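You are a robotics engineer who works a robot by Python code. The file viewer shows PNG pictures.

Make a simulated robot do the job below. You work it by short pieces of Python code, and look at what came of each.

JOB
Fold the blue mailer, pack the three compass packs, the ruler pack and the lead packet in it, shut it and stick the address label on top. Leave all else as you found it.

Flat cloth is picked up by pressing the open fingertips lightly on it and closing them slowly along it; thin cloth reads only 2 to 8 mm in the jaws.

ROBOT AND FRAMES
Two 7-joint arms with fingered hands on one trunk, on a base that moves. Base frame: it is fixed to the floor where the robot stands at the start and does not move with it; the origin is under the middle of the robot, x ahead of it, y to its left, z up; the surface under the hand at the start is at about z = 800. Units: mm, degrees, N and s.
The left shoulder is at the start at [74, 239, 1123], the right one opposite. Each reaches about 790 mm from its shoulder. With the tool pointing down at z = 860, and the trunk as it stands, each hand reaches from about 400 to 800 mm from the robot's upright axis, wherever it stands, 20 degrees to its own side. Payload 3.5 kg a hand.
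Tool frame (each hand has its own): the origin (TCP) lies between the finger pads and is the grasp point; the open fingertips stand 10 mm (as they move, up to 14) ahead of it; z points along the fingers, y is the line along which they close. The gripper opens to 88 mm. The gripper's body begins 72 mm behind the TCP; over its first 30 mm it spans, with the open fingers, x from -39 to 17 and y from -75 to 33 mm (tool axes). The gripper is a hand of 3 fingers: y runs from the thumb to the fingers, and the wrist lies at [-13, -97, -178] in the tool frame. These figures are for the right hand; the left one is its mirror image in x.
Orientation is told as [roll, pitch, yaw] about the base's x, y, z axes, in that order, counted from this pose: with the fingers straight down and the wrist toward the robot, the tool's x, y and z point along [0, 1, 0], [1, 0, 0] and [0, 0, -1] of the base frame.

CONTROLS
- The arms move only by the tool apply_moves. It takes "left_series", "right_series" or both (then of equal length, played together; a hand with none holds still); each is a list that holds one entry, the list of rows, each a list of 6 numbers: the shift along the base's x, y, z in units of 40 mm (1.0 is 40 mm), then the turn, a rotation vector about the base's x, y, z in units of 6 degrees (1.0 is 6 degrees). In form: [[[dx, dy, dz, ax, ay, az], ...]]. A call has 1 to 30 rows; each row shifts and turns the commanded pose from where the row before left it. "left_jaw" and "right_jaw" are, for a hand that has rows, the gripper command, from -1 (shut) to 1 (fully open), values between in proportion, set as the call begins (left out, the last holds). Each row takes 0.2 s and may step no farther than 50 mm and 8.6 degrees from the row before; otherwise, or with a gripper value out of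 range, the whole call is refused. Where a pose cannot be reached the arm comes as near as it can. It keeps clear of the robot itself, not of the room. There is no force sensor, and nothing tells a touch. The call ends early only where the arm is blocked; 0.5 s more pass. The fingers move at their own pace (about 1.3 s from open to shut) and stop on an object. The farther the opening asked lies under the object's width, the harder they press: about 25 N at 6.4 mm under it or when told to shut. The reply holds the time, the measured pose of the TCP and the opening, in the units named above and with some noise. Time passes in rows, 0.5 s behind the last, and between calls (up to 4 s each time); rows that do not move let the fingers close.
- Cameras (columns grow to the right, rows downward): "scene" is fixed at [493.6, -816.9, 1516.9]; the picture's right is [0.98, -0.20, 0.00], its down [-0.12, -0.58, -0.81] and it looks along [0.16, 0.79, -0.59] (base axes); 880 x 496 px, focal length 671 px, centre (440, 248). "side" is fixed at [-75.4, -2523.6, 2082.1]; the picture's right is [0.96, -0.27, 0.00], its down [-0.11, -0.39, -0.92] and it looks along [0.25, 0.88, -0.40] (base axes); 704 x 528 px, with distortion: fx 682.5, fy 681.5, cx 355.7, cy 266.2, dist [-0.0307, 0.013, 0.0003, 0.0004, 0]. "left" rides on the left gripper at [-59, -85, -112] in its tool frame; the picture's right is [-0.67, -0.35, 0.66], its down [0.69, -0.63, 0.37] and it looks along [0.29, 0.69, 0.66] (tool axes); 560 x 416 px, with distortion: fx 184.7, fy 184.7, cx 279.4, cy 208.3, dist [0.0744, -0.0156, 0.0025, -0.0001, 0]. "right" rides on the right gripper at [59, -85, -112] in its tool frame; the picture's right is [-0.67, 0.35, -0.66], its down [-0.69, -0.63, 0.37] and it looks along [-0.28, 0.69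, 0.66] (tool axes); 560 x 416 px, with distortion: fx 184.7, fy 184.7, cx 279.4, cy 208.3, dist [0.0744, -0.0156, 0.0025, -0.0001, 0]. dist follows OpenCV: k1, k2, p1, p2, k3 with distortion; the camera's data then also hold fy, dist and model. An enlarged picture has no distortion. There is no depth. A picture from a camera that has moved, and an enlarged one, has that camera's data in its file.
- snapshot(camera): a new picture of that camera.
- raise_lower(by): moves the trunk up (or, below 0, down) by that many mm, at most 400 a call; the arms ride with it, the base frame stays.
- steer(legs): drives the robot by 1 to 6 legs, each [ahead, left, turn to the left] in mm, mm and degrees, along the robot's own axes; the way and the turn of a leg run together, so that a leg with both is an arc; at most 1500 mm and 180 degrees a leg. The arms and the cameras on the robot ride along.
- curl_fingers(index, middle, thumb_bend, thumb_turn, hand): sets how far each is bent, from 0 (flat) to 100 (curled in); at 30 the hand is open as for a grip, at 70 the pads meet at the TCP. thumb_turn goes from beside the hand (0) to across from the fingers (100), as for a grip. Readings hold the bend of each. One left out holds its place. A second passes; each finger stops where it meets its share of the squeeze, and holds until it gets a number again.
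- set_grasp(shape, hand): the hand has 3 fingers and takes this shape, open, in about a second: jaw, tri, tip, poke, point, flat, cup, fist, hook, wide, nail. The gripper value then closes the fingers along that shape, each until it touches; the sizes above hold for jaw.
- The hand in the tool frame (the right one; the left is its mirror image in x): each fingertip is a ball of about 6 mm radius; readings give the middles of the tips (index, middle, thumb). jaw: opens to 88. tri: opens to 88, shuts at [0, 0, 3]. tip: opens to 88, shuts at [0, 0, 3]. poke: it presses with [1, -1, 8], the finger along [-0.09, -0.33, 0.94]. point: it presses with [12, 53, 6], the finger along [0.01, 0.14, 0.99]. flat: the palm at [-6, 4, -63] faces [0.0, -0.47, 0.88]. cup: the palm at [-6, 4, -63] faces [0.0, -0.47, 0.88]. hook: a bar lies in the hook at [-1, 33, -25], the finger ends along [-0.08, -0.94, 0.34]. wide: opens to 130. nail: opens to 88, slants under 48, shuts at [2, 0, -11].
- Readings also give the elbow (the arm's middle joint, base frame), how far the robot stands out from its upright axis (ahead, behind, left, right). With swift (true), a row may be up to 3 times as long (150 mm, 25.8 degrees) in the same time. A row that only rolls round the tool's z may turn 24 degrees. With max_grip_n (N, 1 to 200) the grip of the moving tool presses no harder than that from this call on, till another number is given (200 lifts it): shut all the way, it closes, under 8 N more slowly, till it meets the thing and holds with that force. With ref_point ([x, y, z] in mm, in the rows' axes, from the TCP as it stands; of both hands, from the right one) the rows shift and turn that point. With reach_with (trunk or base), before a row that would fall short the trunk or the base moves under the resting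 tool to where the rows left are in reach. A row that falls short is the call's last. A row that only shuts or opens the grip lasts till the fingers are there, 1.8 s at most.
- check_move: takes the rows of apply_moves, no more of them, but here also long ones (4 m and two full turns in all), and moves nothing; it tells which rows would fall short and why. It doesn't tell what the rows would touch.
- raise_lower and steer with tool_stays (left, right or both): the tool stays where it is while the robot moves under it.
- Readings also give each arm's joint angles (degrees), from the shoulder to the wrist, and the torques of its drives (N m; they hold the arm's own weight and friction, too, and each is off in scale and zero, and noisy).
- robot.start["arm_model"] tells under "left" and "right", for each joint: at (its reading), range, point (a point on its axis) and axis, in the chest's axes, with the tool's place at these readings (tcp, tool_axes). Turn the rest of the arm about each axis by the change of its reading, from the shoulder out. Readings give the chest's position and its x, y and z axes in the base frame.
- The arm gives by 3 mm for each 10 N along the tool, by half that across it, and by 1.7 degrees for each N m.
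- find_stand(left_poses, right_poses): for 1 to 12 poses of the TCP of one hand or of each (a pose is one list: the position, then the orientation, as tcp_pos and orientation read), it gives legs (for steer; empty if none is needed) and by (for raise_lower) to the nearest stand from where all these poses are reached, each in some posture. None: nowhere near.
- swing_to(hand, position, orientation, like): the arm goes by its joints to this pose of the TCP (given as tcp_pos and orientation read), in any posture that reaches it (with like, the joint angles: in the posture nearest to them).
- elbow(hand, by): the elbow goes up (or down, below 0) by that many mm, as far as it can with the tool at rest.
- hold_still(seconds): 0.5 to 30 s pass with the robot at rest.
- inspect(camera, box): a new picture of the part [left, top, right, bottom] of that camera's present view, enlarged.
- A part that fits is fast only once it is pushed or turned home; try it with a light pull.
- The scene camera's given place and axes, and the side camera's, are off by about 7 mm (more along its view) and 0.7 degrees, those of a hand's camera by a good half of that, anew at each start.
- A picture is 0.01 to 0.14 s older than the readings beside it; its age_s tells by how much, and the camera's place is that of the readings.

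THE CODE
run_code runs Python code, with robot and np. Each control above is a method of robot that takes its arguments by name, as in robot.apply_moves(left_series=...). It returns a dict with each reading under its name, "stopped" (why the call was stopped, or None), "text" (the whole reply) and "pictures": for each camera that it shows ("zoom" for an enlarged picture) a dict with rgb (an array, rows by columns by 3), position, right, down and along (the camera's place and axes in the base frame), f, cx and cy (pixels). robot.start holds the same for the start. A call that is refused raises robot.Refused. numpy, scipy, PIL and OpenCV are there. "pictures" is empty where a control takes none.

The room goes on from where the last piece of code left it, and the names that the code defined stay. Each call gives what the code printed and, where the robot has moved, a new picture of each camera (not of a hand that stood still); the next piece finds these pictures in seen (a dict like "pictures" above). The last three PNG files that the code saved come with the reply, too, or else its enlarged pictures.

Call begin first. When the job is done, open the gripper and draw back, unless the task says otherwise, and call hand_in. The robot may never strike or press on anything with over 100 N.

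Request:
begin()

```text
The code runs in /workdir/runs/start0.
clock: 0.0
left_tcp_pos: [485.7, 281.1, 1005.6]
left_orientation: [0.0, 0.0, 0.0]
left_grip_width: 87.5
left_shape: jaw
left_bend: [30.0, 30.0, 30.0, 97.0]
left_fingertips: [[-5.3, 49.3, 2.0], [8.8, 49.8, 3.2], [0.5, -49.7, 1.3]]
left_joint angles: [43.3, 46.5, 1.7, 125.2, 105.3, -147.8, 94.6]
left_joint torques: [9.83, 6.47, 2.96, 1.36, -0.1, 0.12, 0.01]
left_elbow: [252.2, 431.6, 972.1]
right_tcp_pos: [517.1, -101.8, 997.8]
right_orientation: [0.0, 0.1, -0.1]
right_grip_width: 87.6
right_shape: jaw
right_bend: [30.0, 30.0, 30.0, 97.0]
right_fingertips: [[5.5, 49.3, 2.2], [-8.7, 48.9, 2.9], [0.8, -50.5, 1.4]]
right_joint angles: [118.6, 58.8, -100.2, 116.7, -133.1, 76.9, -110.5]
right_joint torques: [11.78, 1.08, 6.83, -2.17, -0.44, -0.02, 0.09]
right_elbow: [320.8, -368.9, 1266.0]
trunk travel left (down, up): [-204.0, 251.0]
robot x, y, heading: [0.5, 1.5, -0.3]
stands out: [582.0, 230.0, 507.0, 440.0]
chest position: [23.5, 0.5, 1125.9]
chest axes: [[0.9856, -0.0001, -0.1691], [0.0, 1.0, -0.0005], [0.1691, 0.0005, 0.9856]]
at 0 s; pictures: scene, right, left, side
```

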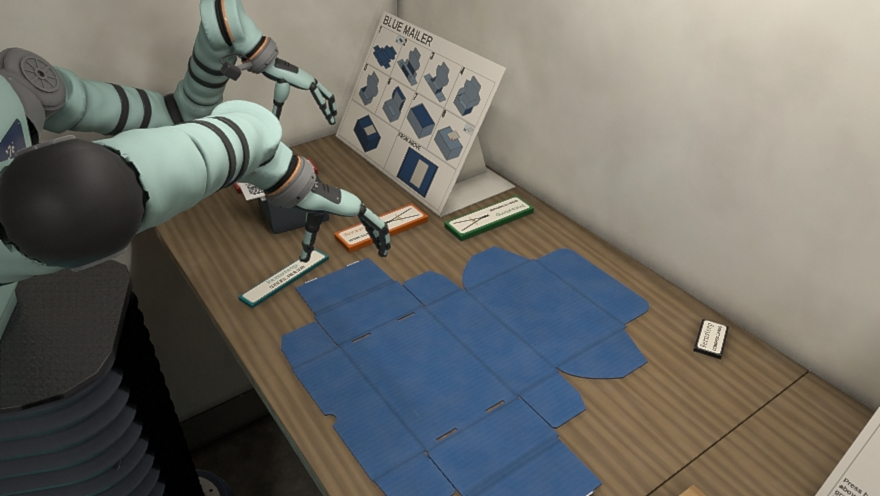

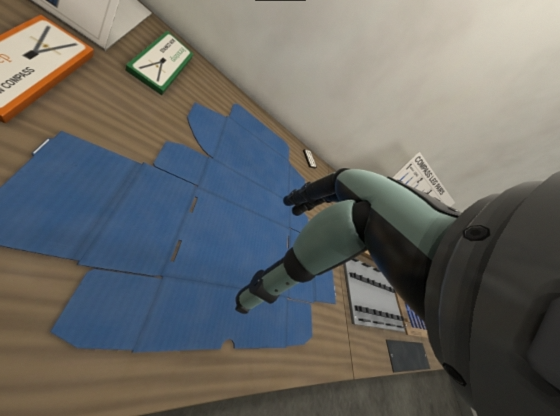

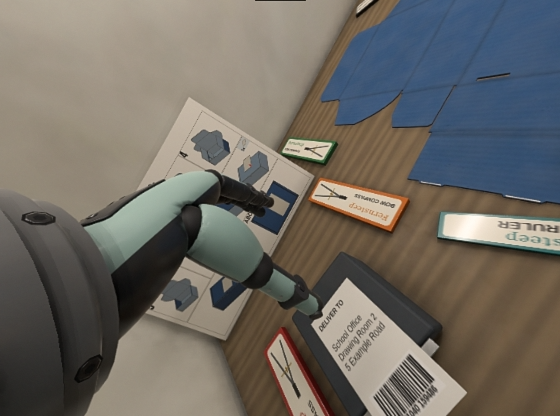

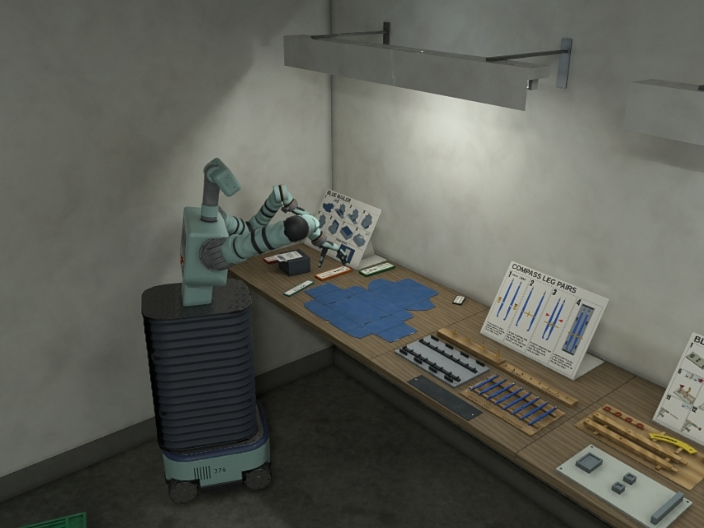

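```python
r=robot.inspect(camera='scene', box=[330,0,530,220])
r=robot.inspect(camera='scene', box=[260,230,680,496])
r=robot.inspect(camera='scene', box=[220,150,560,320])
print(robot.start.keys())
print(robot.start['arm_model'])
```

```text
dict_keys(['stopped', 'text', 'clock', 'left_tcp_pos', 'left_orientation', 'left_grip_width', 'left_shape', 'left_bend', 'left_fingertips', 'left_joint angles', 'left_joint torques', 'left_elbow', 'right_tcp_pos', 'right_orientation', 'right_grip_width', 'right_shape', 'right_bend', 'right_fingertips', 'right_joint angles', 'right_joint torques', 'right_elbow', 'trunk travel left (down, up)', 'robot x, y, heading', 'stands out', 'chest position', 'chest axes', 'pictures', 'arm_model'])
{'left': {'at': [43.32, 46.52, 1.74, 125.19, 105.3, -147.77, 94.62], 'range': [[-66.0, 170.0], [-23.0, 147.0], [-147.0, 147.0], [2.0, 144.0], [-164.0, 164.0], [-164.0, 164.0], [-172.0, 172.0]], 'point': [[36.0, 172.4, 0.8], [49.6, 238.2, 6.1], [103.8, 297.4, -35.4], [250.8, 430.4, -112.6], [298.7, 394.8, -37.4], [345.0, 292.6, 121.3], [385.2, 292.7, 83.7]], 'axis': [[0.0011, -0.9552, -0.296], [0.7253, -0.203, 0.6578], [-0.5996, -0.6557, 0.4588], [0.36, -0.733, -0.5771], [-0.2385, 0.5257, -0.8165], [-0.9549, 0.07, -0.2886], [-0.7303, -0.0009, 0.6831]], 'slides': [False, False, False, False, False, False, False], 'tcp': [471.1, 280.1, -37.2], 'tool_axes': [[-0.0001, 1.0, 0.0012], [0.9851, -0.0001, 0.1722], [0.1722, 0.0012, -0.9851]]}, 'right': {'at': [118.59, 58.84, -100.16, 116.74, -133.14, 76.93, -110.47], 'range': [[-66.0, 170.0], [-23.0, 147.0], [-147.0, 147.0], [2.0, 144.0], [-164.0, 164.0], [-164.0, 164.0], [-172.0, 172.0]], 'point': [[36.0, -173.6, 0.6], [53.4, -232.3, 28.8], [112.5, -280.1, 77.6], [269.4, -370.1, 189.6], [321.8, -291.0, 175.3],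 [379.0, -114.6, 117.0], [419.1, -114.6, 79.4]], 'axis': [[-0.0009, -0.9555, 0.295], [0.4815, -0.259, -0.8373], [0.6542, -0.5295, 0.54], [-0.3711, 0.3974, 0.8393], [0.2942, 0.9076, -0.2997], [-0.1896, 0.3043, -0.9335], [0.7296, 0.0002, -0.6839]], 'slides': [False, False, False, False, False, False, False], 'tcp': [504.8, -101.8, -41.6], 'tool_axes': [[0.0011, 1.0, 0.0014], [0.9853, -0.0014, 0.1711], [0.1711, 0.0012, -0.9853]]}}
at 0 s; pictures: 002_zoom.png, 003_zoom.png, 004_zoom.png
```

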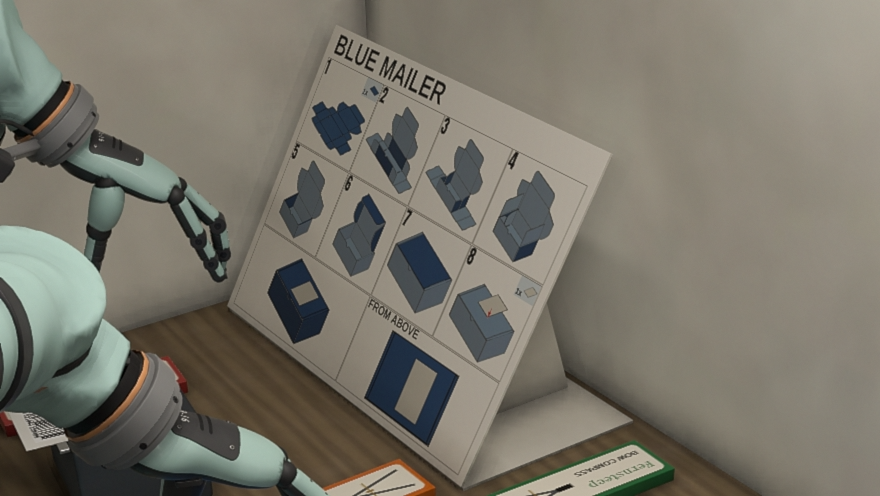

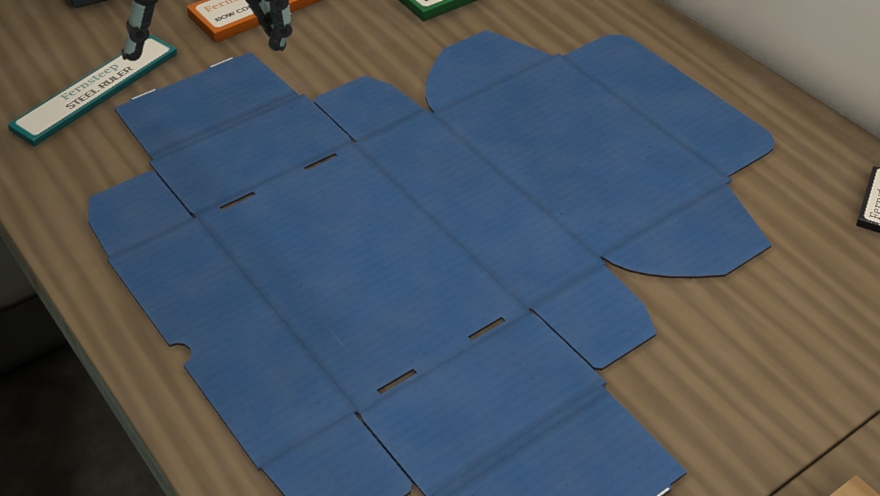

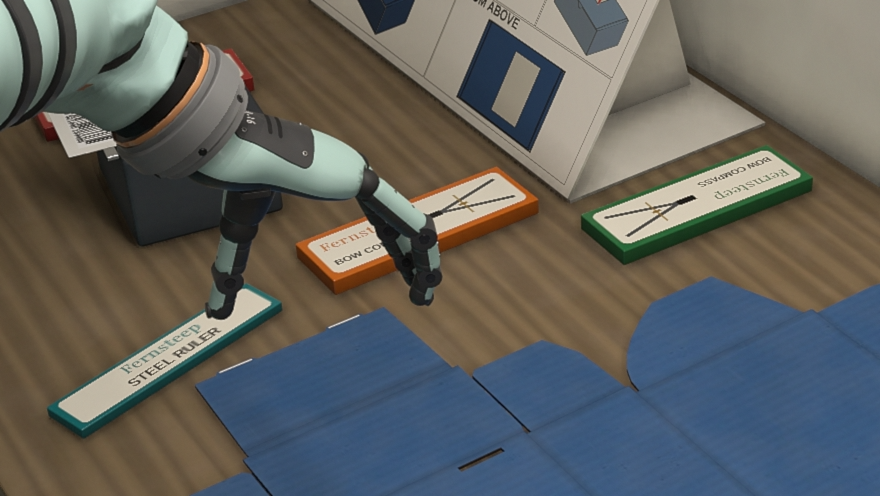

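```python
import cv2
from PIL import Image
def save(name, arr): Image.fromarray(np.ascontiguousarray(arr)).save(name)
def proj(pic, P):
    P=np.atleast_2d(np.array(P,float))
    d=P-np.array(pic['position'])
    x=d@np.array(pic['right']); y=d@np.array(pic['down']); z=d@np.array(pic['along'])
    xn=x/z; yn=y/z
    dist=pic.get('dist')
    if dist is not None:
        k1,k2,p1,p2,k3=dist
        r2=xn*xn+yn*yn
        rad=1+k1*r2+k2*r2**2+k3*r2**3
        xd=xn*rad+2*p1*xn*yn+p2*(r2+2*xn*xn); yd=yn*rad+p1*(r2+2*yn*yn)+2*p2*xn*yn
        xn,yn=xd,yd
    return np.stack([pic['cx']+pic['f']*xn, pic['cy']+pic.get('fy',pic['f'])*yn],-1)
def ray(pic,u,v):
    xn=(u-pic['cx'])/pic['f']; yn=(v-pic['cy'])/pic.get('fy',pic['f'])
    dist=pic.get('dist')
    if dist is not None:
        K=np.eye(3)
        p=cv2.undistortPointsIter(np.array([[[xn,yn]]],float),K,np.array(dist,float),None,None,(cv2.TERM_CRITERIA_COUNT|cv2.TERM_CRITERIA_EPS,50,1e-9))
        xn,yn=p[0,0]
    d=xn*np.array(pic['right'])+yn*np.array(pic['down'])+np.array(pic['along'])
    return np.array(pic['position'],float), d/np.linalg.norm(d)
def onz(pic,u,v,z=800):
    o,d=ray(pic,u,v); return o+d*(z-o[2])/d[2]
for k,p in robot.start['pictures'].items():
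    print(k,{a:(b if a!='rgb' else b.shape) for a,b in p.items()})
z1=robot.inspect(camera='scene', box=[350,20,430,110])['pictures']['zoom']
z2=robot.inspect(camera='scene', box=[405,40,505,130])['pictures']['zoom']
z3=robot.inspect(camera='scene', box=[340,70,480,165])['pictures']['zoom']
print({a:(b if a!='rgb' else b.shape) for a,b in z1.items()})
```

```text
scene {'position': array([ 493.6, -816.9, 1516.9]), 'right': array([ 0.9806, -0.196 ,  0.    ]), 'down': array([-0.1159, -0.5798, -0.8064]), 'along': array([ 0.1581,  0.7908, -0.5913]), 'f': 670.9, 'cx': 440.0, 'cy': 248.0, 'age_s': 0.033, 'rgb': (496, 880, 3)}
right {'position': array([ 433.2,  -40.5, 1109.1]), 'right': array([ 0.349 , -0.6713,  0.6538]), 'down': array([-0.6313, -0.6841, -0.3654]), 'along': array([ 0.6926, -0.2853, -0.6626]), 'f': 184.7, 'cx': 279.4, 'cy': 208.3, 'fy': 184.7, 'dist': array([ 0.0744, -0.0156,  0.0025, -0.0001,  0.    ]), 'model': 'radial', 'age_s': 0.029, 'rgb': (416, 560, 3)}
left {'position': array([ 399.8,  222.8, 1119.4]), 'right': array([-0.3498, -0.6679, -0.6569]), 'down': array([-0.6292,  0.687 , -0.3635]), 'along': array([ 0.6941,  0.2861, -0.6605]), 'f': 184.7, 'cx': 279.4, 'cy': 208.3, 'fy': 184.7, 'dist': array([ 0.0744, -0.0156,  0.0025, -0.0001,  0.    ]), 'model': 'radial', 'age_s': 0.042, 'rgb': (416, 560, 3)}
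side {'position': array([  -75.4, -2523.6,  2082.1]), 'right': array([ 0.9621, -0.2728,  0.    ]), 'down': array([-0.1094, -0.3857, -0.9161]), 'along': array([ 0.2499,  0.8813, -0.401 ]), 'f': 682.5, 'cx': 355.7, 'cy': 266.2, 'fy': 681.5, 'dist': array([-0.0307,  0.013 ,  0.0003,  0.0004,  0.    ]), 'model': 'radial', 'age_s': 0.033, 'rgb': (528, 704, 3)}
{'position': array([ 493.6, -816.9, 1516.9]), 'right': array([ 0.9806, -0.196 ,  0.    ]), 'down': array([-0.1159, -0.5798, -0.8064]), 'along': array([ 0.1581,  0.7908, -0.5913]), 'f': 3697.4, 'cx': 715.6, 'cy': 1256.5, 'age_s': 0.033, 'rgb': (496, 880, 3)}
at 0 s; pictures: 005_zoom.png, 006_zoom.png, 007_zoom.png
```

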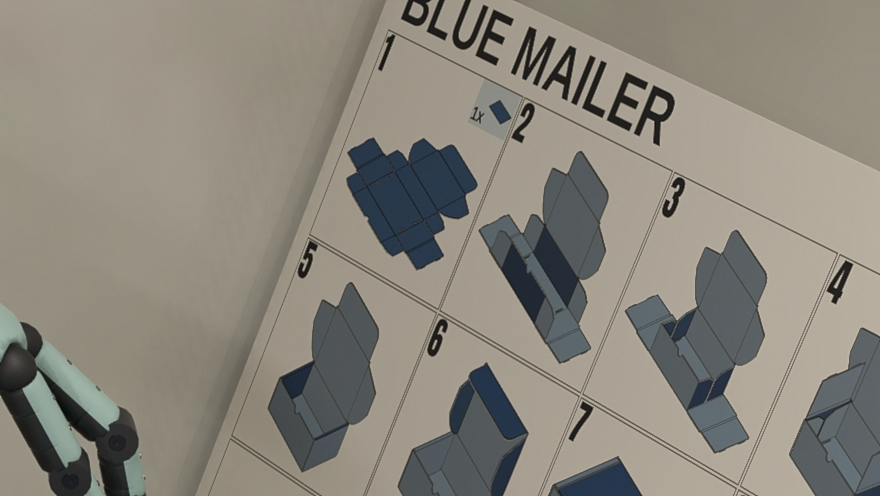

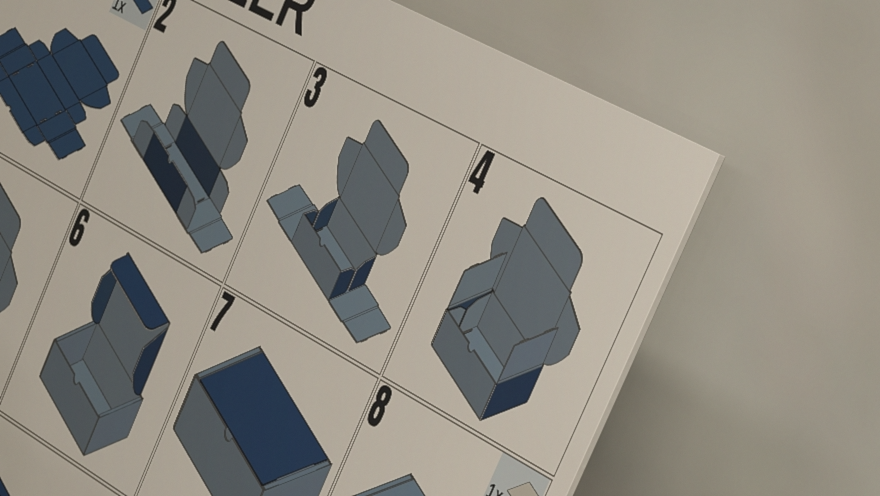

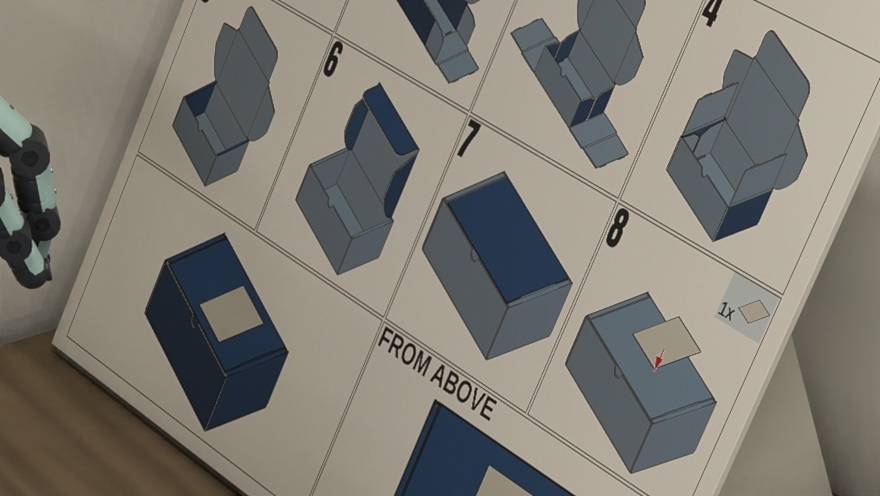

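```python
zc=robot.inspect(camera='scene', box=[325,0,525,220])['pictures']['zoom']
print({a:(b if a!='rgb' else b.shape) for a,b in zc.items()})
# mosaic of high zoom pictures
def mosaic(cam, box, nx, ny):
    l,t,r,b=box; out=[]
    for i in range(nx):
        for j in range(ny):
            bx=[l+(r-l)*i/nx, t+(b-t)*j/ny, l+(r-l)*(i+1)/nx, t+(b-t)*(j+1)/ny]
            out.append(robot.inspect(camera=cam, box=[int(x) for x in bx])['pictures']['zoom'])
    return out
def sample(pics, P):
    sh=P.shape[:-1]; Q=P.reshape(-1,3)
    img=np.zeros((len(Q),3),np.uint8); best=np.full(len(Q),-1e9)
    for p in pics:
        uv=proj(p,Q); H,W=p['rgb'].shape[:2]
        zz=(Q-np.array(p['position']))@np.array(p['along'])
        m=np.minimum(np.minimum(uv[:,0],W-1-uv[:,0]),np.minimum(uv[:,1],H-1-uv[:,1]))
        m[zz<=0]=-1e9
        ok=(m>=0)&(m>best)
        im=cv2.remap(p['rgb'],uv[:,0].reshape(sh).astype(np.float32),uv[:,1].reshape(sh).astype(np.float32),cv2.INTER_LINEAR).reshape(-1,3)
        img[ok]=im[ok]; best[ok]=m[ok]
    return img.reshape(sh+(3,))
def ortho(pics, x0,x1,y0,y1,z=800,s=1.0,grid=50):
    # image up = +x, image right = -y
    if isinstance(pics,dict): pics=[pics]
    xs=np.arange(x1,x0,-1/s); ys=np.arange(y1,y0,-1/s)
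    X,Y=np.meshgrid(xs,ys,indexing='ij')
    img=sample(pics,np.stack([X,Y,np.full_like(X,z)],-1)).copy()
    if grid:
        for x in range(int(np.ceil(x0/grid))*grid,int(x1)+1,grid):
            v=int(round((x1-x)*s)); cv2.line(img,(0,v),(10,v),(255,255,0),1); cv2.putText(img,str(x),(12,v+4),0,0.4,(255,255,0),1)
            for y in range(int(np.ceil(y0/grid))*grid,int(y1)+1,grid):
                u=int(round((y1-y)*s)); cv2.drawMarker(img,(u,v),(255,255,0),cv2.MARKER_CROSS,5,1)
        for y in range(int(np.ceil(y0/grid))*grid,int(y1)+1,grid):
            u=int(round((y1-y)*s)); cv2.putText(img,str(y),(u-14,12),0,0.4,(255,255,0),1)
    return img
ms=mosaic('scene',[200,140,760,496],3,3)
o=ortho(ms,330,1080,-620,620,800,1.2)
save('o.png',o)
mc=mosaic('scene',[330,5,510,220],2,3)
# card corners in scene px
sc=robot.start['pictures']['scene']
src=np.float32([[385,11],[507,68],[441,216],[336,136]])
W,Hh=1400,1000
Hm=cv2.getPerspectiveTransform(np.float32([[0,0],[W,0],[W,Hh],[0,Hh]]),src)
U,V=np.meshgrid(np.arange(W),np.arange(Hh))
pp=cv2.perspectiveTransform(np.stack([U,V],-1).reshape(-1,1,2).astype(np.float32),Hm).reshape(Hh,W,2)
P=np.array(sc['position'])+1000*((pp[...,0:1]-440)/sc['f']*np.array(sc['right'])+(pp[...,1:2]-248)/sc['f']*np.array(sc['down'])+np.array(sc['along']))
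save('card.png',sample(mc,P))
```

```text
{'position': array([ 493.6, -816.9, 1516.9]), 'right': array([ 0.9806, -0.196 ,  0.    ]), 'down': array([-0.1159, -0.5798, -0.8064]), 'along': array([ 0.1581,  0.7908, -0.5913]), 'f': 1512.6, 'cx': 473.8, 'cy': 559.1, 'age_s': 0.033, 'rgb': (496, 880, 3)}
at 0 s; pictures: o.png, card.png
```

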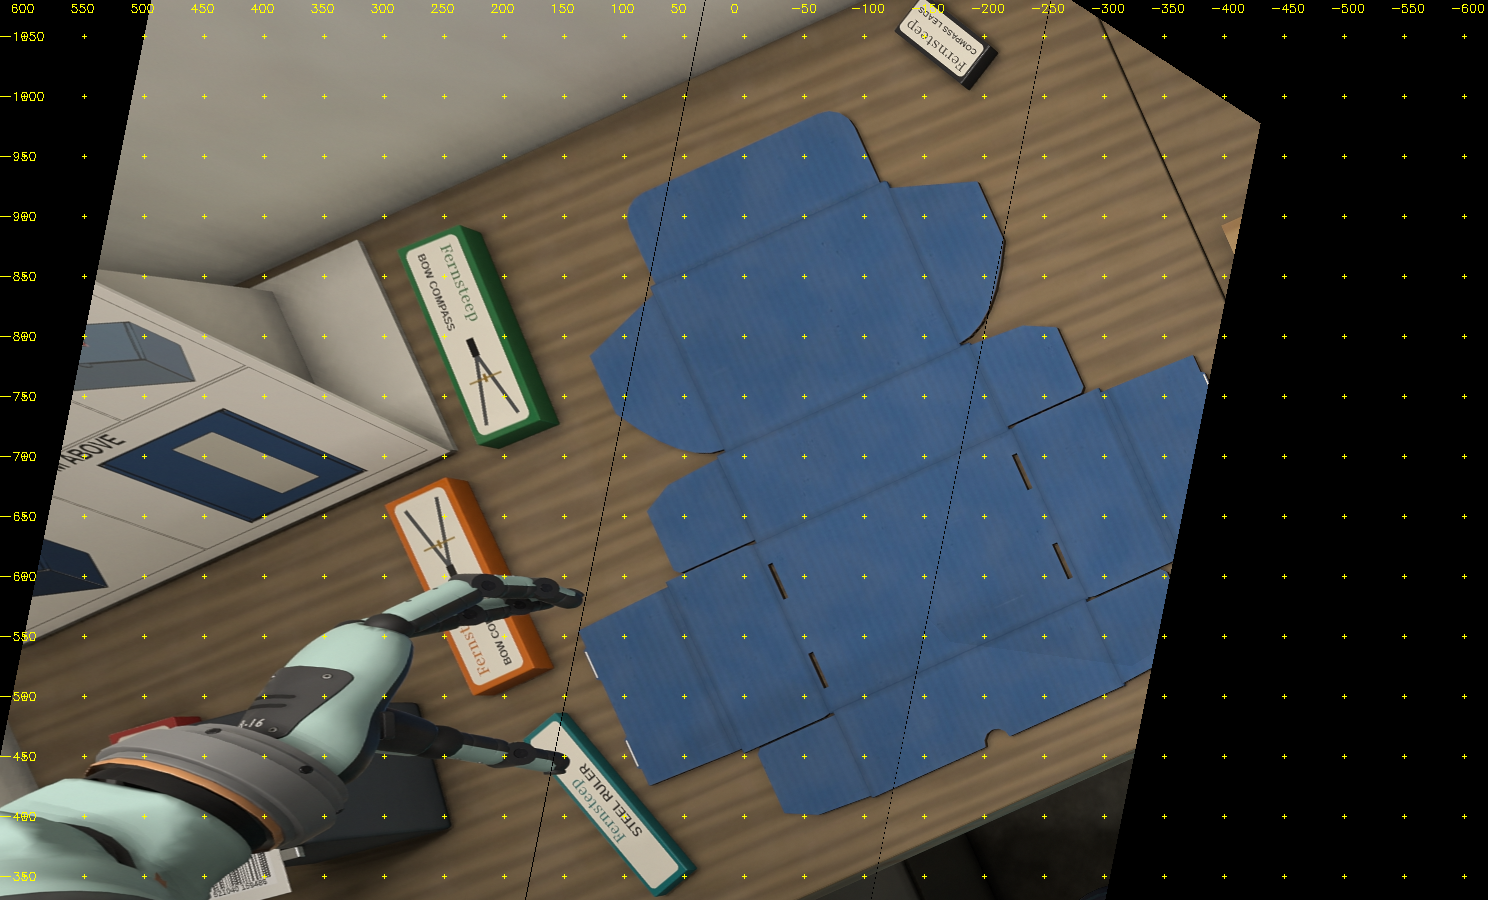

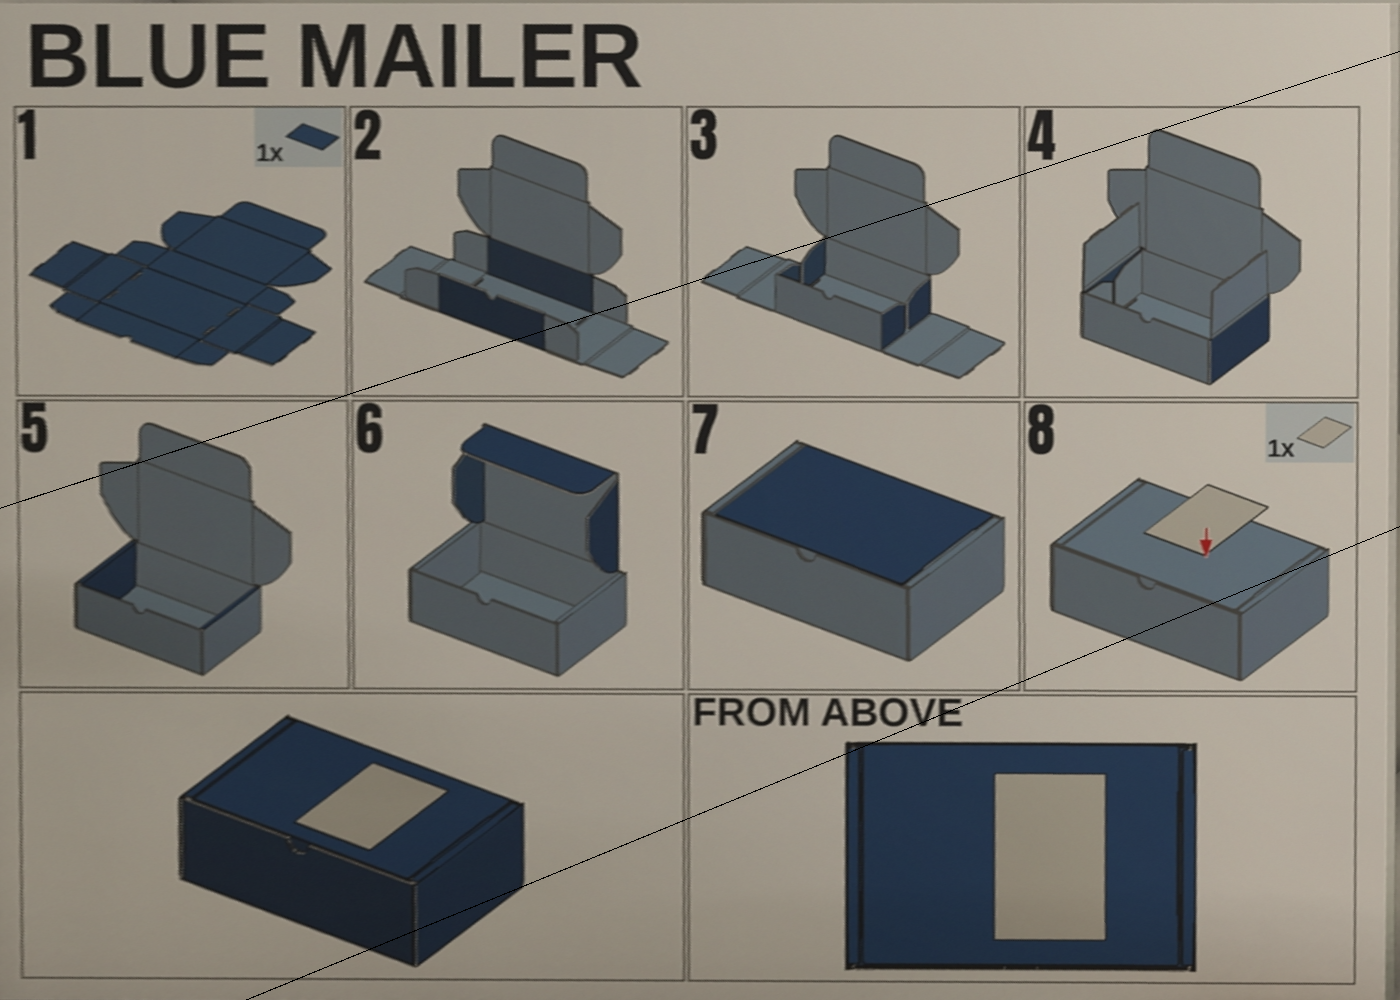

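```python
lib = r'''
import numpy as np, cv2, time
from PIL import Image
from scipy.spatial.transform import Rotation as Rot, Slerp
np.set_printoptions(precision=1, suppress=True, linewidth=160)
TH=24.0
def Rz(a): return Rot.from_euler('z',a,degrees=True).as_matrix()
def Ry(a): return Rot.from_euler('y',a,degrees=True).as_matrix()
def Rx(a): return Rot.from_euler('x',a,degrees=True).as_matrix()
R0=np.array([[0,1,0],[1,0,0],[0,0,-1.]]).T
def rpy2R(o): return Rz(o[2])@Ry(o[1])@Rx(o[0])@R0
def R2rpy(R): return Rot.from_matrix(R@R0.T).as_euler('xyz',degrees=True)
RT=Rz(TH)
def t2b(p): return np.array(p,float)@RT.T
def b2t(p): return np.array(p,float)@RT
def picT(p):
    q=dict(p)
    for k in ('position','right','down','along'): q[k]=b2t(p[k])
    return q
'''
exec(lib)
ms2=mosaic('scene',[220,225,760,496],3,3)+mosaic('scene',[200,140,560,260],2,1)
msT=[picT(p) for p in ms2]
o=ortho(msT,270,960,-720,100,802,1.7)
save('o.png',o)
sd=robot.start['pictures']['side']
for uv in [(260,160),(335,135),(160,232),(300,495)]:
    print(uv,b2t(onz(sc,*uv)))
z=robot.inspect(camera='side', box=[130,140,480,510])
```

```text
(260, 160) [549.7 347.1 800. ]
(335, 135) [741.8 359.1 800. ]
(160, 232) [286.1 194.4 800. ]
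(300, 495) [ 255.9 -461.9  800. ]
at 0 s; pictures: o.png
```

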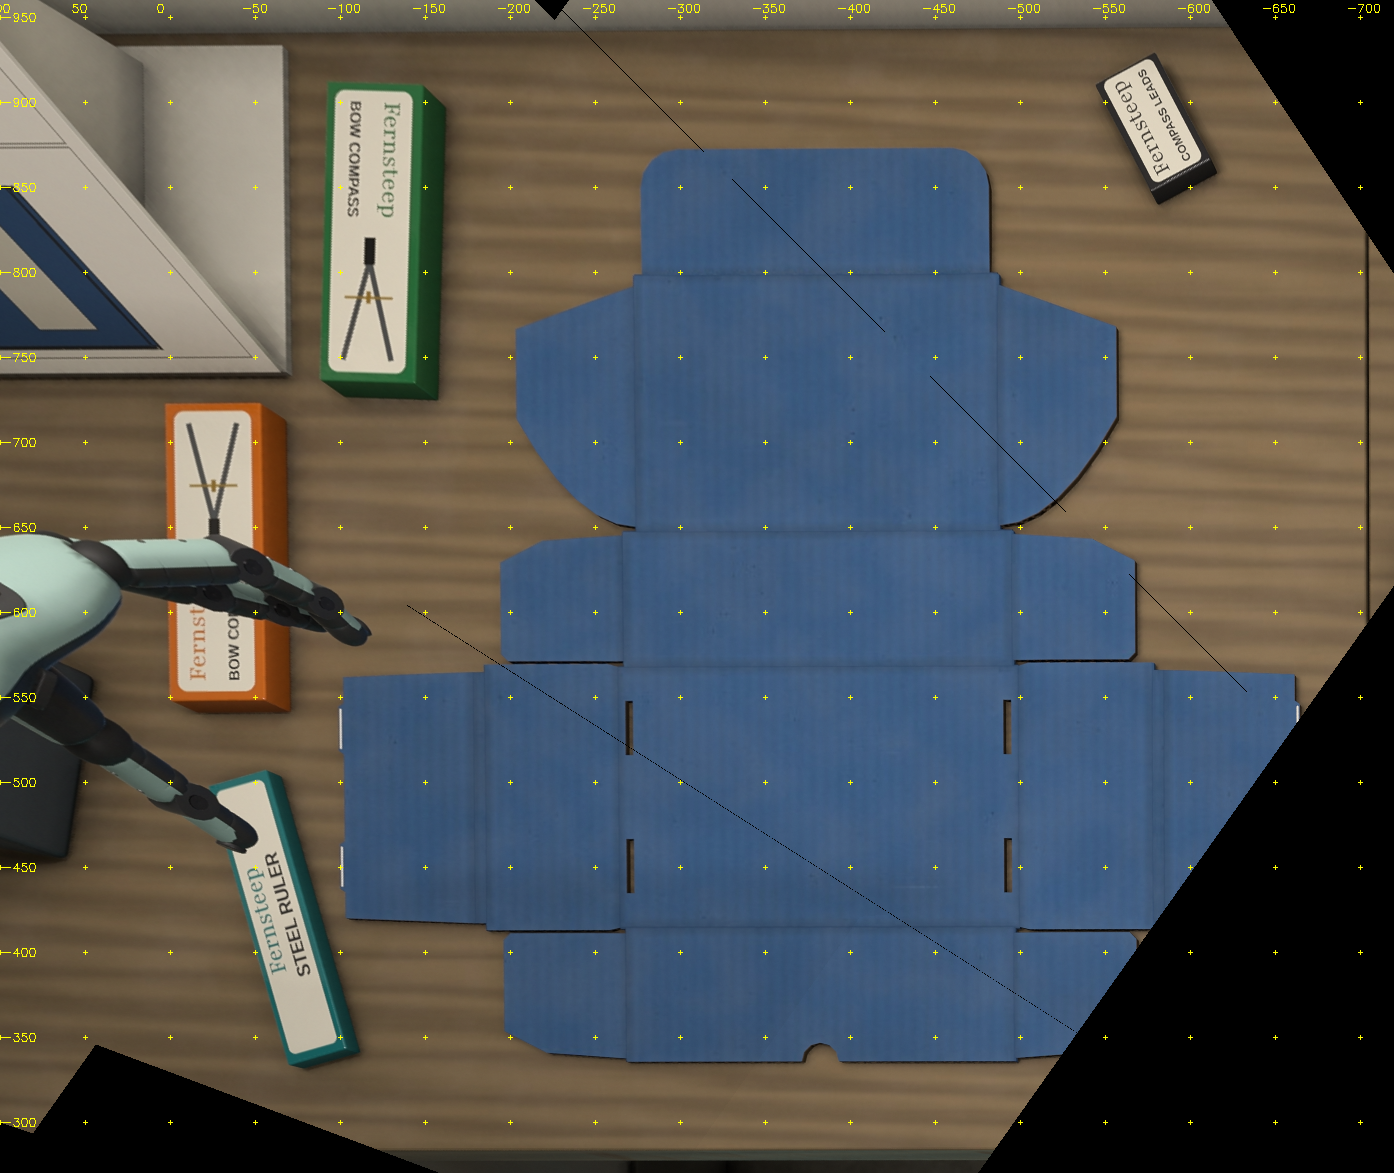

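```python
r=robot.steer(legs=[[60,-330,0],[0,0,24],[0,-56,0]])
print(r['text'])
```

```text
clock: 4.5
left_tcp_pos: [414.8, 88.7, 1007.6]
left_orientation: [0.1, 0.1, 23.8]
left_grip_width: 87.5
left_shape: jaw
left_bend: [30.0, 30.0, 30.0, 97.0]
left_fingertips: [[-5.3, 49.3, 2.0], [8.8, 49.8, 3.2], [0.5, -49.7, 1.3]]
left_joint angles: [43.4, 46.6, 1.7, 125.1, 105.4, -147.8, 94.7]
left_joint torques: [9.42, 6.17, 3.25, 0.97, -0.13, 0.03, 0.02]
left_elbow: [141.6, 135.2, 974.2]
right_tcp_pos: [599.6, -246.9, 997.3]
right_orientation: [0.1, 0.2, 23.7]
right_grip_width: 87.7
right_shape: jaw
right_bend: [30.0, 30.0, 30.0, 97.0]
right_fingertips: [[5.5, 49.3, 2.2], [-8.7, 48.9, 2.9], [0.8, -50.5, 1.4]]
right_joint angles: [118.6, 58.8, -100.2, 116.6, -133.1, 76.9, -110.6]
right_joint torques: [12.23, 0.52, 7.07, -2.17, -0.4, -0.02, 0.05]
right_elbow: [526.9, -572.7, 1265.9]
trunk travel left (down, up): [-204.0, 251.0]
robot x, y, heading: [84.0, -364.1, 23.6]
stands out: [582.0, 258.0, 507.0, 441.0]
chest position: [107.1, -354.5, 1125.7]
chest axes: [[0.9019, 0.3975, -0.1691], [-0.4032, 0.9151, 0.0005], [0.1549, 0.0678, 0.9856]]
at 4 s; pictures: scene, right, left, side
```

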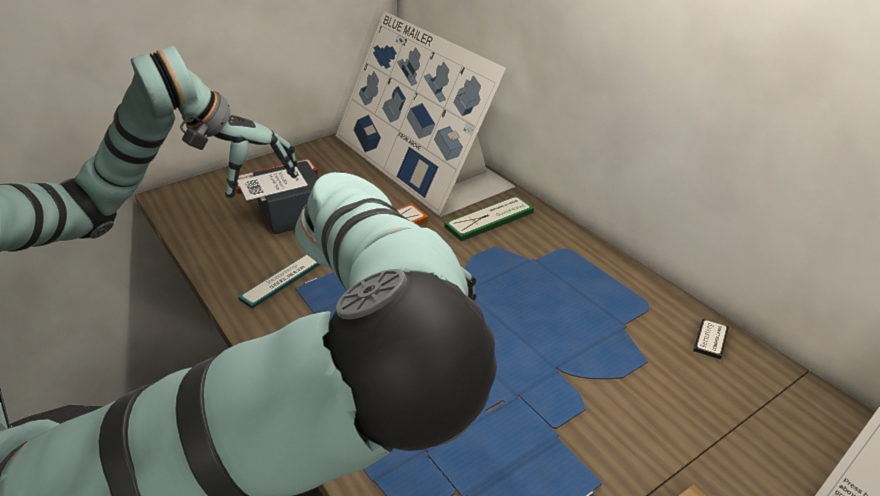

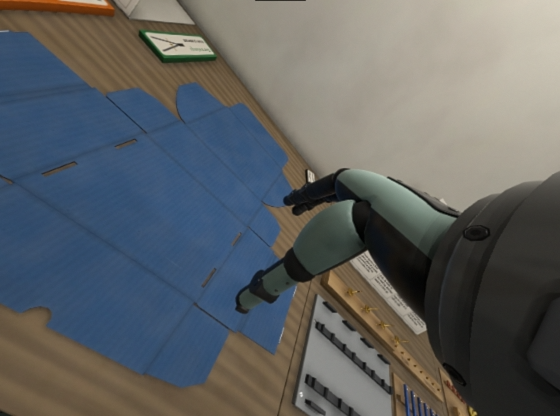

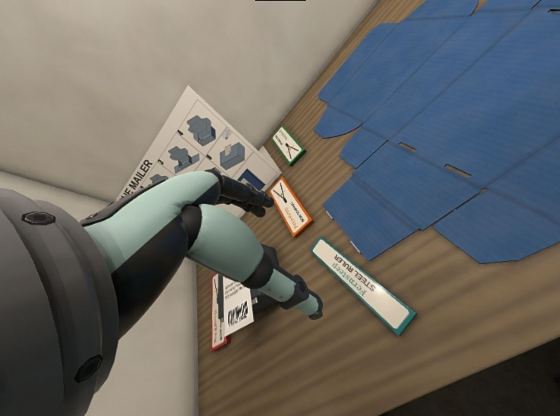

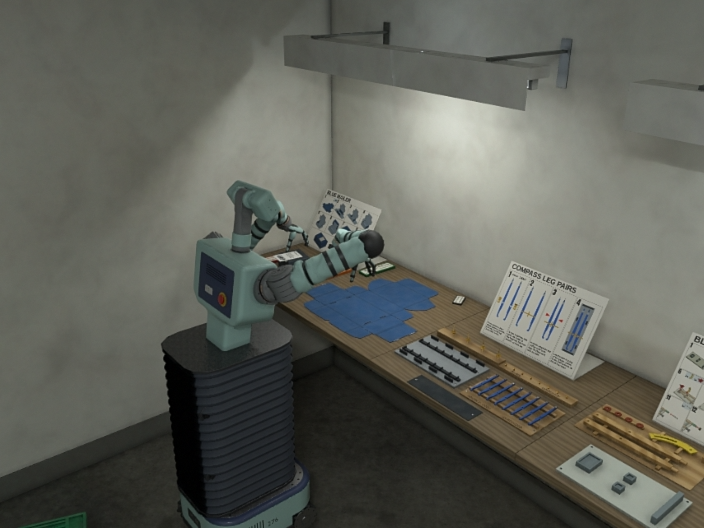

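```python
lib2 = r'''
AM=robot.start['arm_model']
class S: pass
S.r=None; S.cmd={}
def upd(r):
    if 'left_tcp_pos' in r: S.r=r
    if r.get('stopped'): print('STOPPED:',r['stopped'])
    return r
def pose(h,r=None):
    r=r or S.r
    return b2t(r[h+'_tcp_pos']), RT.T@rpy2R(r[h+'_orientation'])
def sync(h=None):
    for k in ([h] if h else ['left','right']): S.cmd[k]=pose(k)
def ori(roll=0,pitch=0,yaw=0): return rpy2R([roll,pitch,yaw])
def tips(h,r=None):
    r=r or S.r; p,R=pose(h,r); return p+np.array(r[h+'_fingertips'])@R.T
def chest(r=None):
    r=r or S.r; return b2t(r['chest position']), RT.T@np.array(r['chest axes']).T
def fk(h,q,full=False):
    m=AM[h]; R=np.eye(3); t=np.zeros(3); pts=[]; axs=[]
    for i in range(7):
        a=np.array(m['axis'][i]); a=a/np.linalg.norm(a); p=np.array(m['point'][i])
        pts.append(R@p+t); axs.append(R@a)
        Ri=Rot.from_rotvec(a*np.radians(q[i]-m['at'][i])).as_matrix()
        t=t+R@(p-Ri@p); R=R@Ri
    P=R@np.array(m['tcp'])+t; Rt=R@np.array(m['tool_axes']).T
    return (P,Rt,np.array(pts),np.array(axs)) if full else (P,Rt)
def ik(h,p,R,q0,ch=None,it=60):
    cp,cR=ch or chest(); p=cR.T@(np.array(p)-cp); R=cR.T@R
    rg=np.array(AM[h]['range']); q=np.array(q0,float)
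    for k in range(it):
        P,Rt,pts,axs=fk(h,q,True)
        e=np.r_[p-P,200*Rot.from_matrix(R@Rt.T).as_rotvec()]
        if np.linalg.norm(e)<0.3: break
        J=np.vstack([np.cross(axs,P-pts).T,200*axs.T])
        w=np.ones(7)
        for _ in range(2):
            Jw=J*w; dq=w*(Jw.T@np.linalg.solve(Jw@Jw.T+100*np.eye(6),e)); dq=np.degrees(dq)
            w=np.where(((q<=rg[:,0]+2.01)&(dq<0))|((q>=rg[:,1]-2.01)&(dq>0)),0,w)
        dq*=min(1,15/(np.abs(dq).max()+1e-9)); q=np.clip(q+dq,rg[:,0]+2,rg[:,1]-2)
    return q,np.linalg.norm(e)
def armpts(h,q,ch=None):
    cp,cR=ch or chest(); P,Rt,pts,axs=fk(h,q,True); return np.vstack([pts,P])@cR.T+cp
def show(hs=('left','right')):
    for h in hs:
        p,R=pose(h); c=S.cmd.get(h)
        e='' if c is None else ' err %s %.1f'%(p-c[0],np.degrees(Rot.from_matrix(R@c[1].T).magnitude()))
        print(h,p,R2rpy(R),e,'w',S.r[h+'_grip_width'],'bend',S.r[h+'_bend'],'q',np.round(S.r[h+'_joint angles']).astype(int).tolist())
def interp(a,b,n):
    rv=Rot.from_matrix(b[1]@a[1].T).as_rotvec()
    return [(a[0]+(b[0]-a[0])*k/n, Rot.from_rotvec(rv*k/n).as_matrix()@a[1]) for k in range(1,n+1)]
def nsteps(a,b,v,w):
    return max(1,int(np.ceil(max(np.linalg.norm(b[0]-a[0])/v,np.degrees(Rot.from_matrix(b[1]@a[1].T).magnitude())/w)-1e-6)))
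def torows(a,seq):
    rows=[]
    for b in seq:
        rows.append(list(t2b(b[0]-a[0])/40)+list(np.degrees(t2b(Rot.from_matrix(b[1]@a[1].T).as_rotvec()))/6)); a=b
    return [[float(x) for x in r] for r in rows]
def play(seqs,**kw):
    n=max(len(s) for s in seqs.values())
    seqs={h:list(s)+[s[-1]]*(n-len(s)) for h,s in seqs.items()}
    for i in range(0,n,30):
        a={h+'_series':[torows(S.cmd[h],s[i:i+30])] for h,s in seqs.items()}
        r=upd(robot.apply_moves(**a,**kw))
        for h,s in seqs.items(): S.cmd[h]=s[i:i+30][-1]
        if r.get('stopped'):
            print(r['text'][:600])
            for h in seqs: sync(h)
            raise RuntimeError('stopped')
    return r
def mkseq(h,wps,v=25,w=6,a=None):
    a=a or S.cmd[h]; seq=[]
    for b in wps:
        b=(a[0] if b[0] is None else np.array(b[0],float), a[1] if b[1] is None else b[1])
        seq+=interp(a,b,nsteps(a,b,v,w)); a=b
    return seq
def go(h,p=None,R=None,v=25,w=6,**kw): return play({h:mkseq(h,[(p,R)],v,w)},**kw)
def path(h,wps,v=25,w=6,**kw): return play({h:mkseq(h,wps,v,w)},**kw)
def rel(h,d,v=10,**kw): return go(h,S.cmd[h][0]+np.array(d,float),None,v,**kw)
def chk(h,wps,v=40,w=8):
    a=S.cmd[h]; seq=[]
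    for b in wps:
        b=(a[0] if b[0] is None else np.array(b[0],float), a[1] if b[1] is None else b[1]); seq.append(b); a=b
    return robot.check_move(**{h+'_series':[torows(S.cmd[h],seq)]})['text']
def swing(h,p,R,like=None):
    kw={} if like is None else {'like':[float(x) for x in like]}
    r=upd(robot.swing_to(hand=h,position=[float(x) for x in t2b(p)],orientation=[float(x) for x in R2rpy(RT@R)],**kw)); S.cmd[h]=(np.array(p,float),R); return r
def snap(cam): return picT(robot.snapshot(camera=cam)['pictures'][cam])
def zoom(cam,box): return picT(robot.inspect(camera=cam,box=[int(x) for x in box])['pictures']['zoom'])
def wait(s=0.5): return upd(robot.hold_still(seconds=s))
'''
exec(lib2); upd(r); sync(); show()
for h in ['left','right']:
    print(armpts(h,S.r[h+'_joint angles']))
print(b2t([84,-364.1,0]))
rng=np.random.default_rng(0)
for h,p in [('right',[430,-620,980])]:
    rg=np.array(AM[h]['range']); 
    for k in range(30):
        q,e=ik(h,p,ori(0,0,0),rng.uniform(rg[:,0],rg[:,1]))
        if e<1: print(np.round(q),armpts(h,q)[3],armpts(h,q)[5])
```

```text
left [ 415.   -87.7 1007.6] [ 0.1  0.1 -0.2]  err [0. 0. 0.] 0.0 w 87.5 bend [30.0, 30.0, 30.0, 97.0] q [43, 47, 2, 125, 105, -148, 95]
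right [ 447.3 -469.4  997.3] [ 0.1  0.2 -0.3]  err [0. 0. 0.] 0.0 w 87.7 bend [30.0, 30.0, 30.0, 97.0] q [119, 59, -100, 117, -133, 77, -111]
[[ -10.1 -195.2 1120.5]
 [   4.5 -129.4 1123.5]
 [  51.2  -70.3 1073.6]
 [ 183.7   62.4  973. ]
 [ 243.5   26.5 1039. ]
 [ 315.7  -76.1 1187.4]
 [ 348.9  -76.1 1143.5]
 [ 413.   -88.8 1009.8]]
[[ -11.4 -541.1 1120.1]
 [  10.3 -599.9 1144.9]
 [  76.6 -648.  1183. ]
 [ 249.9 -738.5 1266.8]
 [ 299.6 -659.7 1243.9]
 [ 347.1 -483.5 1176.9]
 [ 380.3 -483.7 1133.1]
 [ 444.4 -471.2  999.3]]
[ -71.4 -366.8    0. ]
[144. -15. 145. 123. -44. -67. -69.] [ 203.7 -401.7 1269.3] [ 333.2 -632.7 1157.8]
[144. -15. 145. 123. -44. -67. -69.] [ 203.7 -401.7 1269.3] [ 333.2 -632.7 1157.8]
[  59.   75.  -37.  124. -151.   98. -151.] [ 167.4 -861.  1102.6] [ 333.1 -632.7 1157.6]
[  70.   81.  -52.  124. -144.   88. -142.] [ 163.4 -864.2 1147. ] [ 333.2 -632.7 1157.8]
[ -34.  145.   36.  117. -114.   41. -113.] [ 141.  -781.1 1311.4] [ 333.2 -632.7 1157.8]
[-34. 145.  36. 117.  87. -41.  88.] [ 141.  -781.1 1311.4] [ 333.2 -632.7 1157.8]
[ 127.   82. -122.  124. -130.   57. -117.] [ 159.  -828.9 1275. ] [ 333.2 -632.7 1157.8]
[  44.   29.    3.  123.   96. -159.   93.] [ 196.1 -726.5  923.4] [ 333.2 -632.7 1157.8]
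[  44.   27.    4.  123.   97. -162.   93.] [ 197.3 -716.7  918.9] [ 333.2 -632.7 1157.8]
[  44.   39.   -3.  123.   94. -145.   90.] [ 190.3 -767.5  948. ] [ 333.2 -632.7 1157.8]
[ 142.   75. -143.  123.   76.  -44.   97.] [ 161.1 -795.2 1320.7] [ 333.2 -632.7 1157.8]
[ 58. -15.  35. 123.  83. 162.  76.] [ 213.6 -502.   931.6] [ 333.2 -632.7 1157.8]
[ 58. -15.  36. 123.  83. 161.  76.] [ 213.7 -499.8  932.9] [ 333.2 -632.8 1157.8]
[  45.   48.   -9.  123.   92. -133.   89.] [ 184.5 -800.8  978.2] [ 333.2 -632.7 1157.8]
[ -34.  145.   36.  117. -114.   41. -113.] [ 141.  -781.1 1311.5] [ 333.2 -632.8 1157.8]
at 4 s; pictures: none, as the robot has not moved
```

```python
r=swing('right',[440,-640,1030],ori(0,-20,0),like=[44,39,-3,123,94,-120,90])
show(); print(r['right_elbow'])
```

```text
left [ 415.6  -88.3 1006.2] [ 0.   0.1 -0.2]  err [ 0.6 -0.6 -1.4] 0.1 w 87.5 bend [30.0, 30.0, 30.0, 97.0] q [43, 46, 2, 125, 105, -148, 94]
right [ 440.1 -640.4 1030.2] [  0.  -20.   -0.1]  err [ 0.1 -0.4  0.2] 0.1 w 87.8 bend [30.0, 30.0, 30.0, 97.0] q [47, 81, -24, 133, 70, -86, 89]
[472.4, -755.8, 1108.2]
at 9 s; pictures: scene, right, side
```

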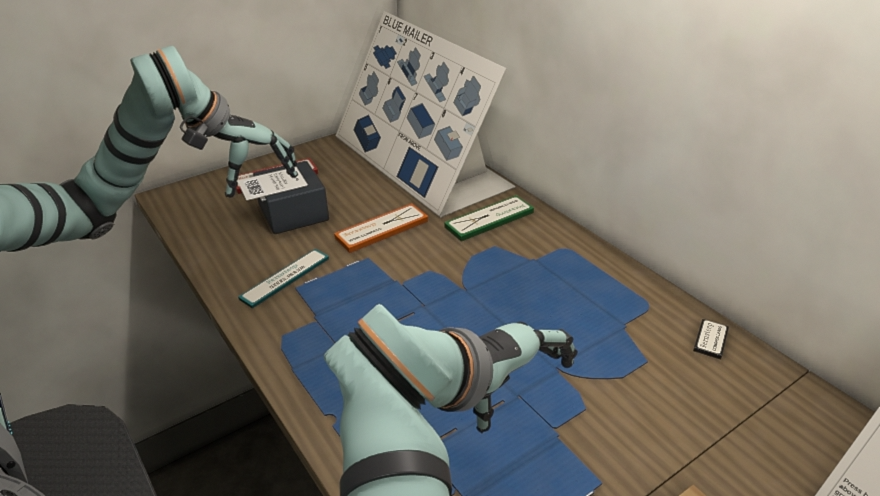

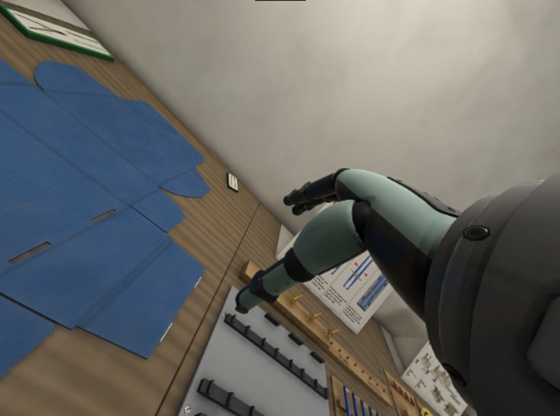

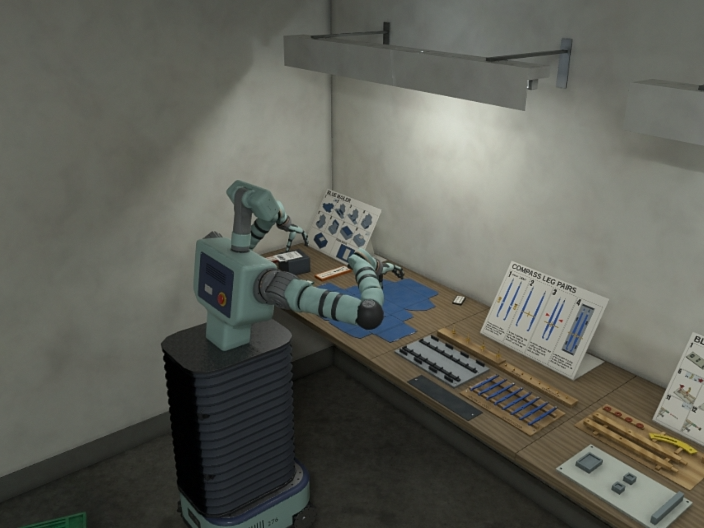

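```python
go('right',[480,-560,1000],ori(0,0,0))
show()
def crop(cam,P,half=120,asp=None):
    base=picT(robot.start['pictures'][cam]) if cam in('scene','side') else None
    if base is None:
        base=snap(cam)
    uv=proj(base,P)[0]; d=(np.array(P)-base['position'])@base['along']; hh=half*base['f']/d
    H,W=base['rgb'].shape[:2]
    hw=hh*W/H
    hw=min(hw,W/2); hh=min(hh,H/2)
    cx=np.clip(uv[0],hw,W-hw); cy=np.clip(uv[1],hh,H-hh)
    return zoom(cam,[cx-hw,cy-hh,cx+hw,cy+hh])
ims=[]
for shp,jaw in [('jaw',None),('nail',None),('nail',-0.2),('nail',-1),('poke',None),('point',None),('flat',None),('hook',None),('wide',None)]:
    if jaw is None: r=upd(robot.set_grasp(shape=shp,hand='right'))
    else:
        r=play({'right':[S.cmd['right']]*5},right_jaw=jaw)
    print(shp,jaw,r['right_bend'],r['right_fingertips'],r['right_grip_width'])
    p=crop('scene',S.cmd['right'][0]+[0,0,50],85)
    im=p['rgb'].copy()
    for t in proj(p,tips('right')): cv2.circle(im,(int(t[0]),int(t[1])),3,(255,0,0),-1)
    cv2.putText(im,f'{shp} {jaw}',(160,30),0,1,(255,255,0),2)
    ims.append(im[:,150:750])
save('h.png',np.vstack([np.hstack(ims[i:i+3]) for i in (0,3,6)]))
```

```text
left [ 415.4  -88.1 1006.2] [ 0.   0.1 -0.2]  err [ 0.4 -0.4 -1.4] 0.1 w 87.5 bend [30.0, 30.0, 30.0, 97.0] q [43, 46, 2, 125, 105, -148, 95]
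right [ 481.4 -559.9  999.4] [ 0.1  0.1 -0.2]  err [ 1.4  0.1 -0.6] 0.2 w 87.8 bend [30.0, 30.0, 30.0, 97.0] q [71, 61, -42, 112, 90, -108, 93]
jaw None [30.0, 30.0, 30.0, 97.0] [[5.5, 49.3, 2.2], [-8.7, 48.9, 2.9], [0.8, -50.5, 1.4]] 87.8
nail None [31.0, 90.0, 30.0, 97.0] [[-0.3, 47.7, 1.5], [-7.6, -2.9, -35.7], [0.8, -50.5, 1.4]] 86.1
nail -0.2 [63.0, 93.0, 41.0, 100.0] [[0.9, 23.2, -10.1], [-8.2, -2.7, -38.5], [1.4, -24.2, -10.9]] 35.5
nail -1 [76.0, 98.0, 55.0, 100.0] [[4.6, 1.9, -10.4], [-6.9, -3.0, -45.8], [2.4, -5.3, -11.7]] 0.1
poke None [68.0, 90.0, 100.0, 91.0] [[1.1, 2.5, 3.2], [-7.1, -2.3, -35.0], [10.0, 0.9, -31.2]] 0.1
point None [26.0, 96.0, 100.0, 61.0] [[11.8, 55.9, -1.5], [-7.7, -7.3, -42.7], [15.8, 27.9, -22.3]] 0.1
flat None [3.0, 3.0, 34.0, 17.0] [[9.6, 77.2, -16.8], [-9.7, 86.2, -12.2], [34.1, 46.9, -38.3]] 80.8
hook None [55.0, 50.0, 77.0, 12.0] [[7.1, 30.6, -12.7], [-9.8, 32.6, -8.0], [40.0, 40.8, -35.0]] 40.0
wide None [15.0, 17.0, 0.0, 78.0] [[5.2, 68.1, -10.8], [-9.4, 69.1, -9.8], [7.4, -64.1, -6.8]] 108.0
at 24 s; pictures: scene, right, side, h.png
```

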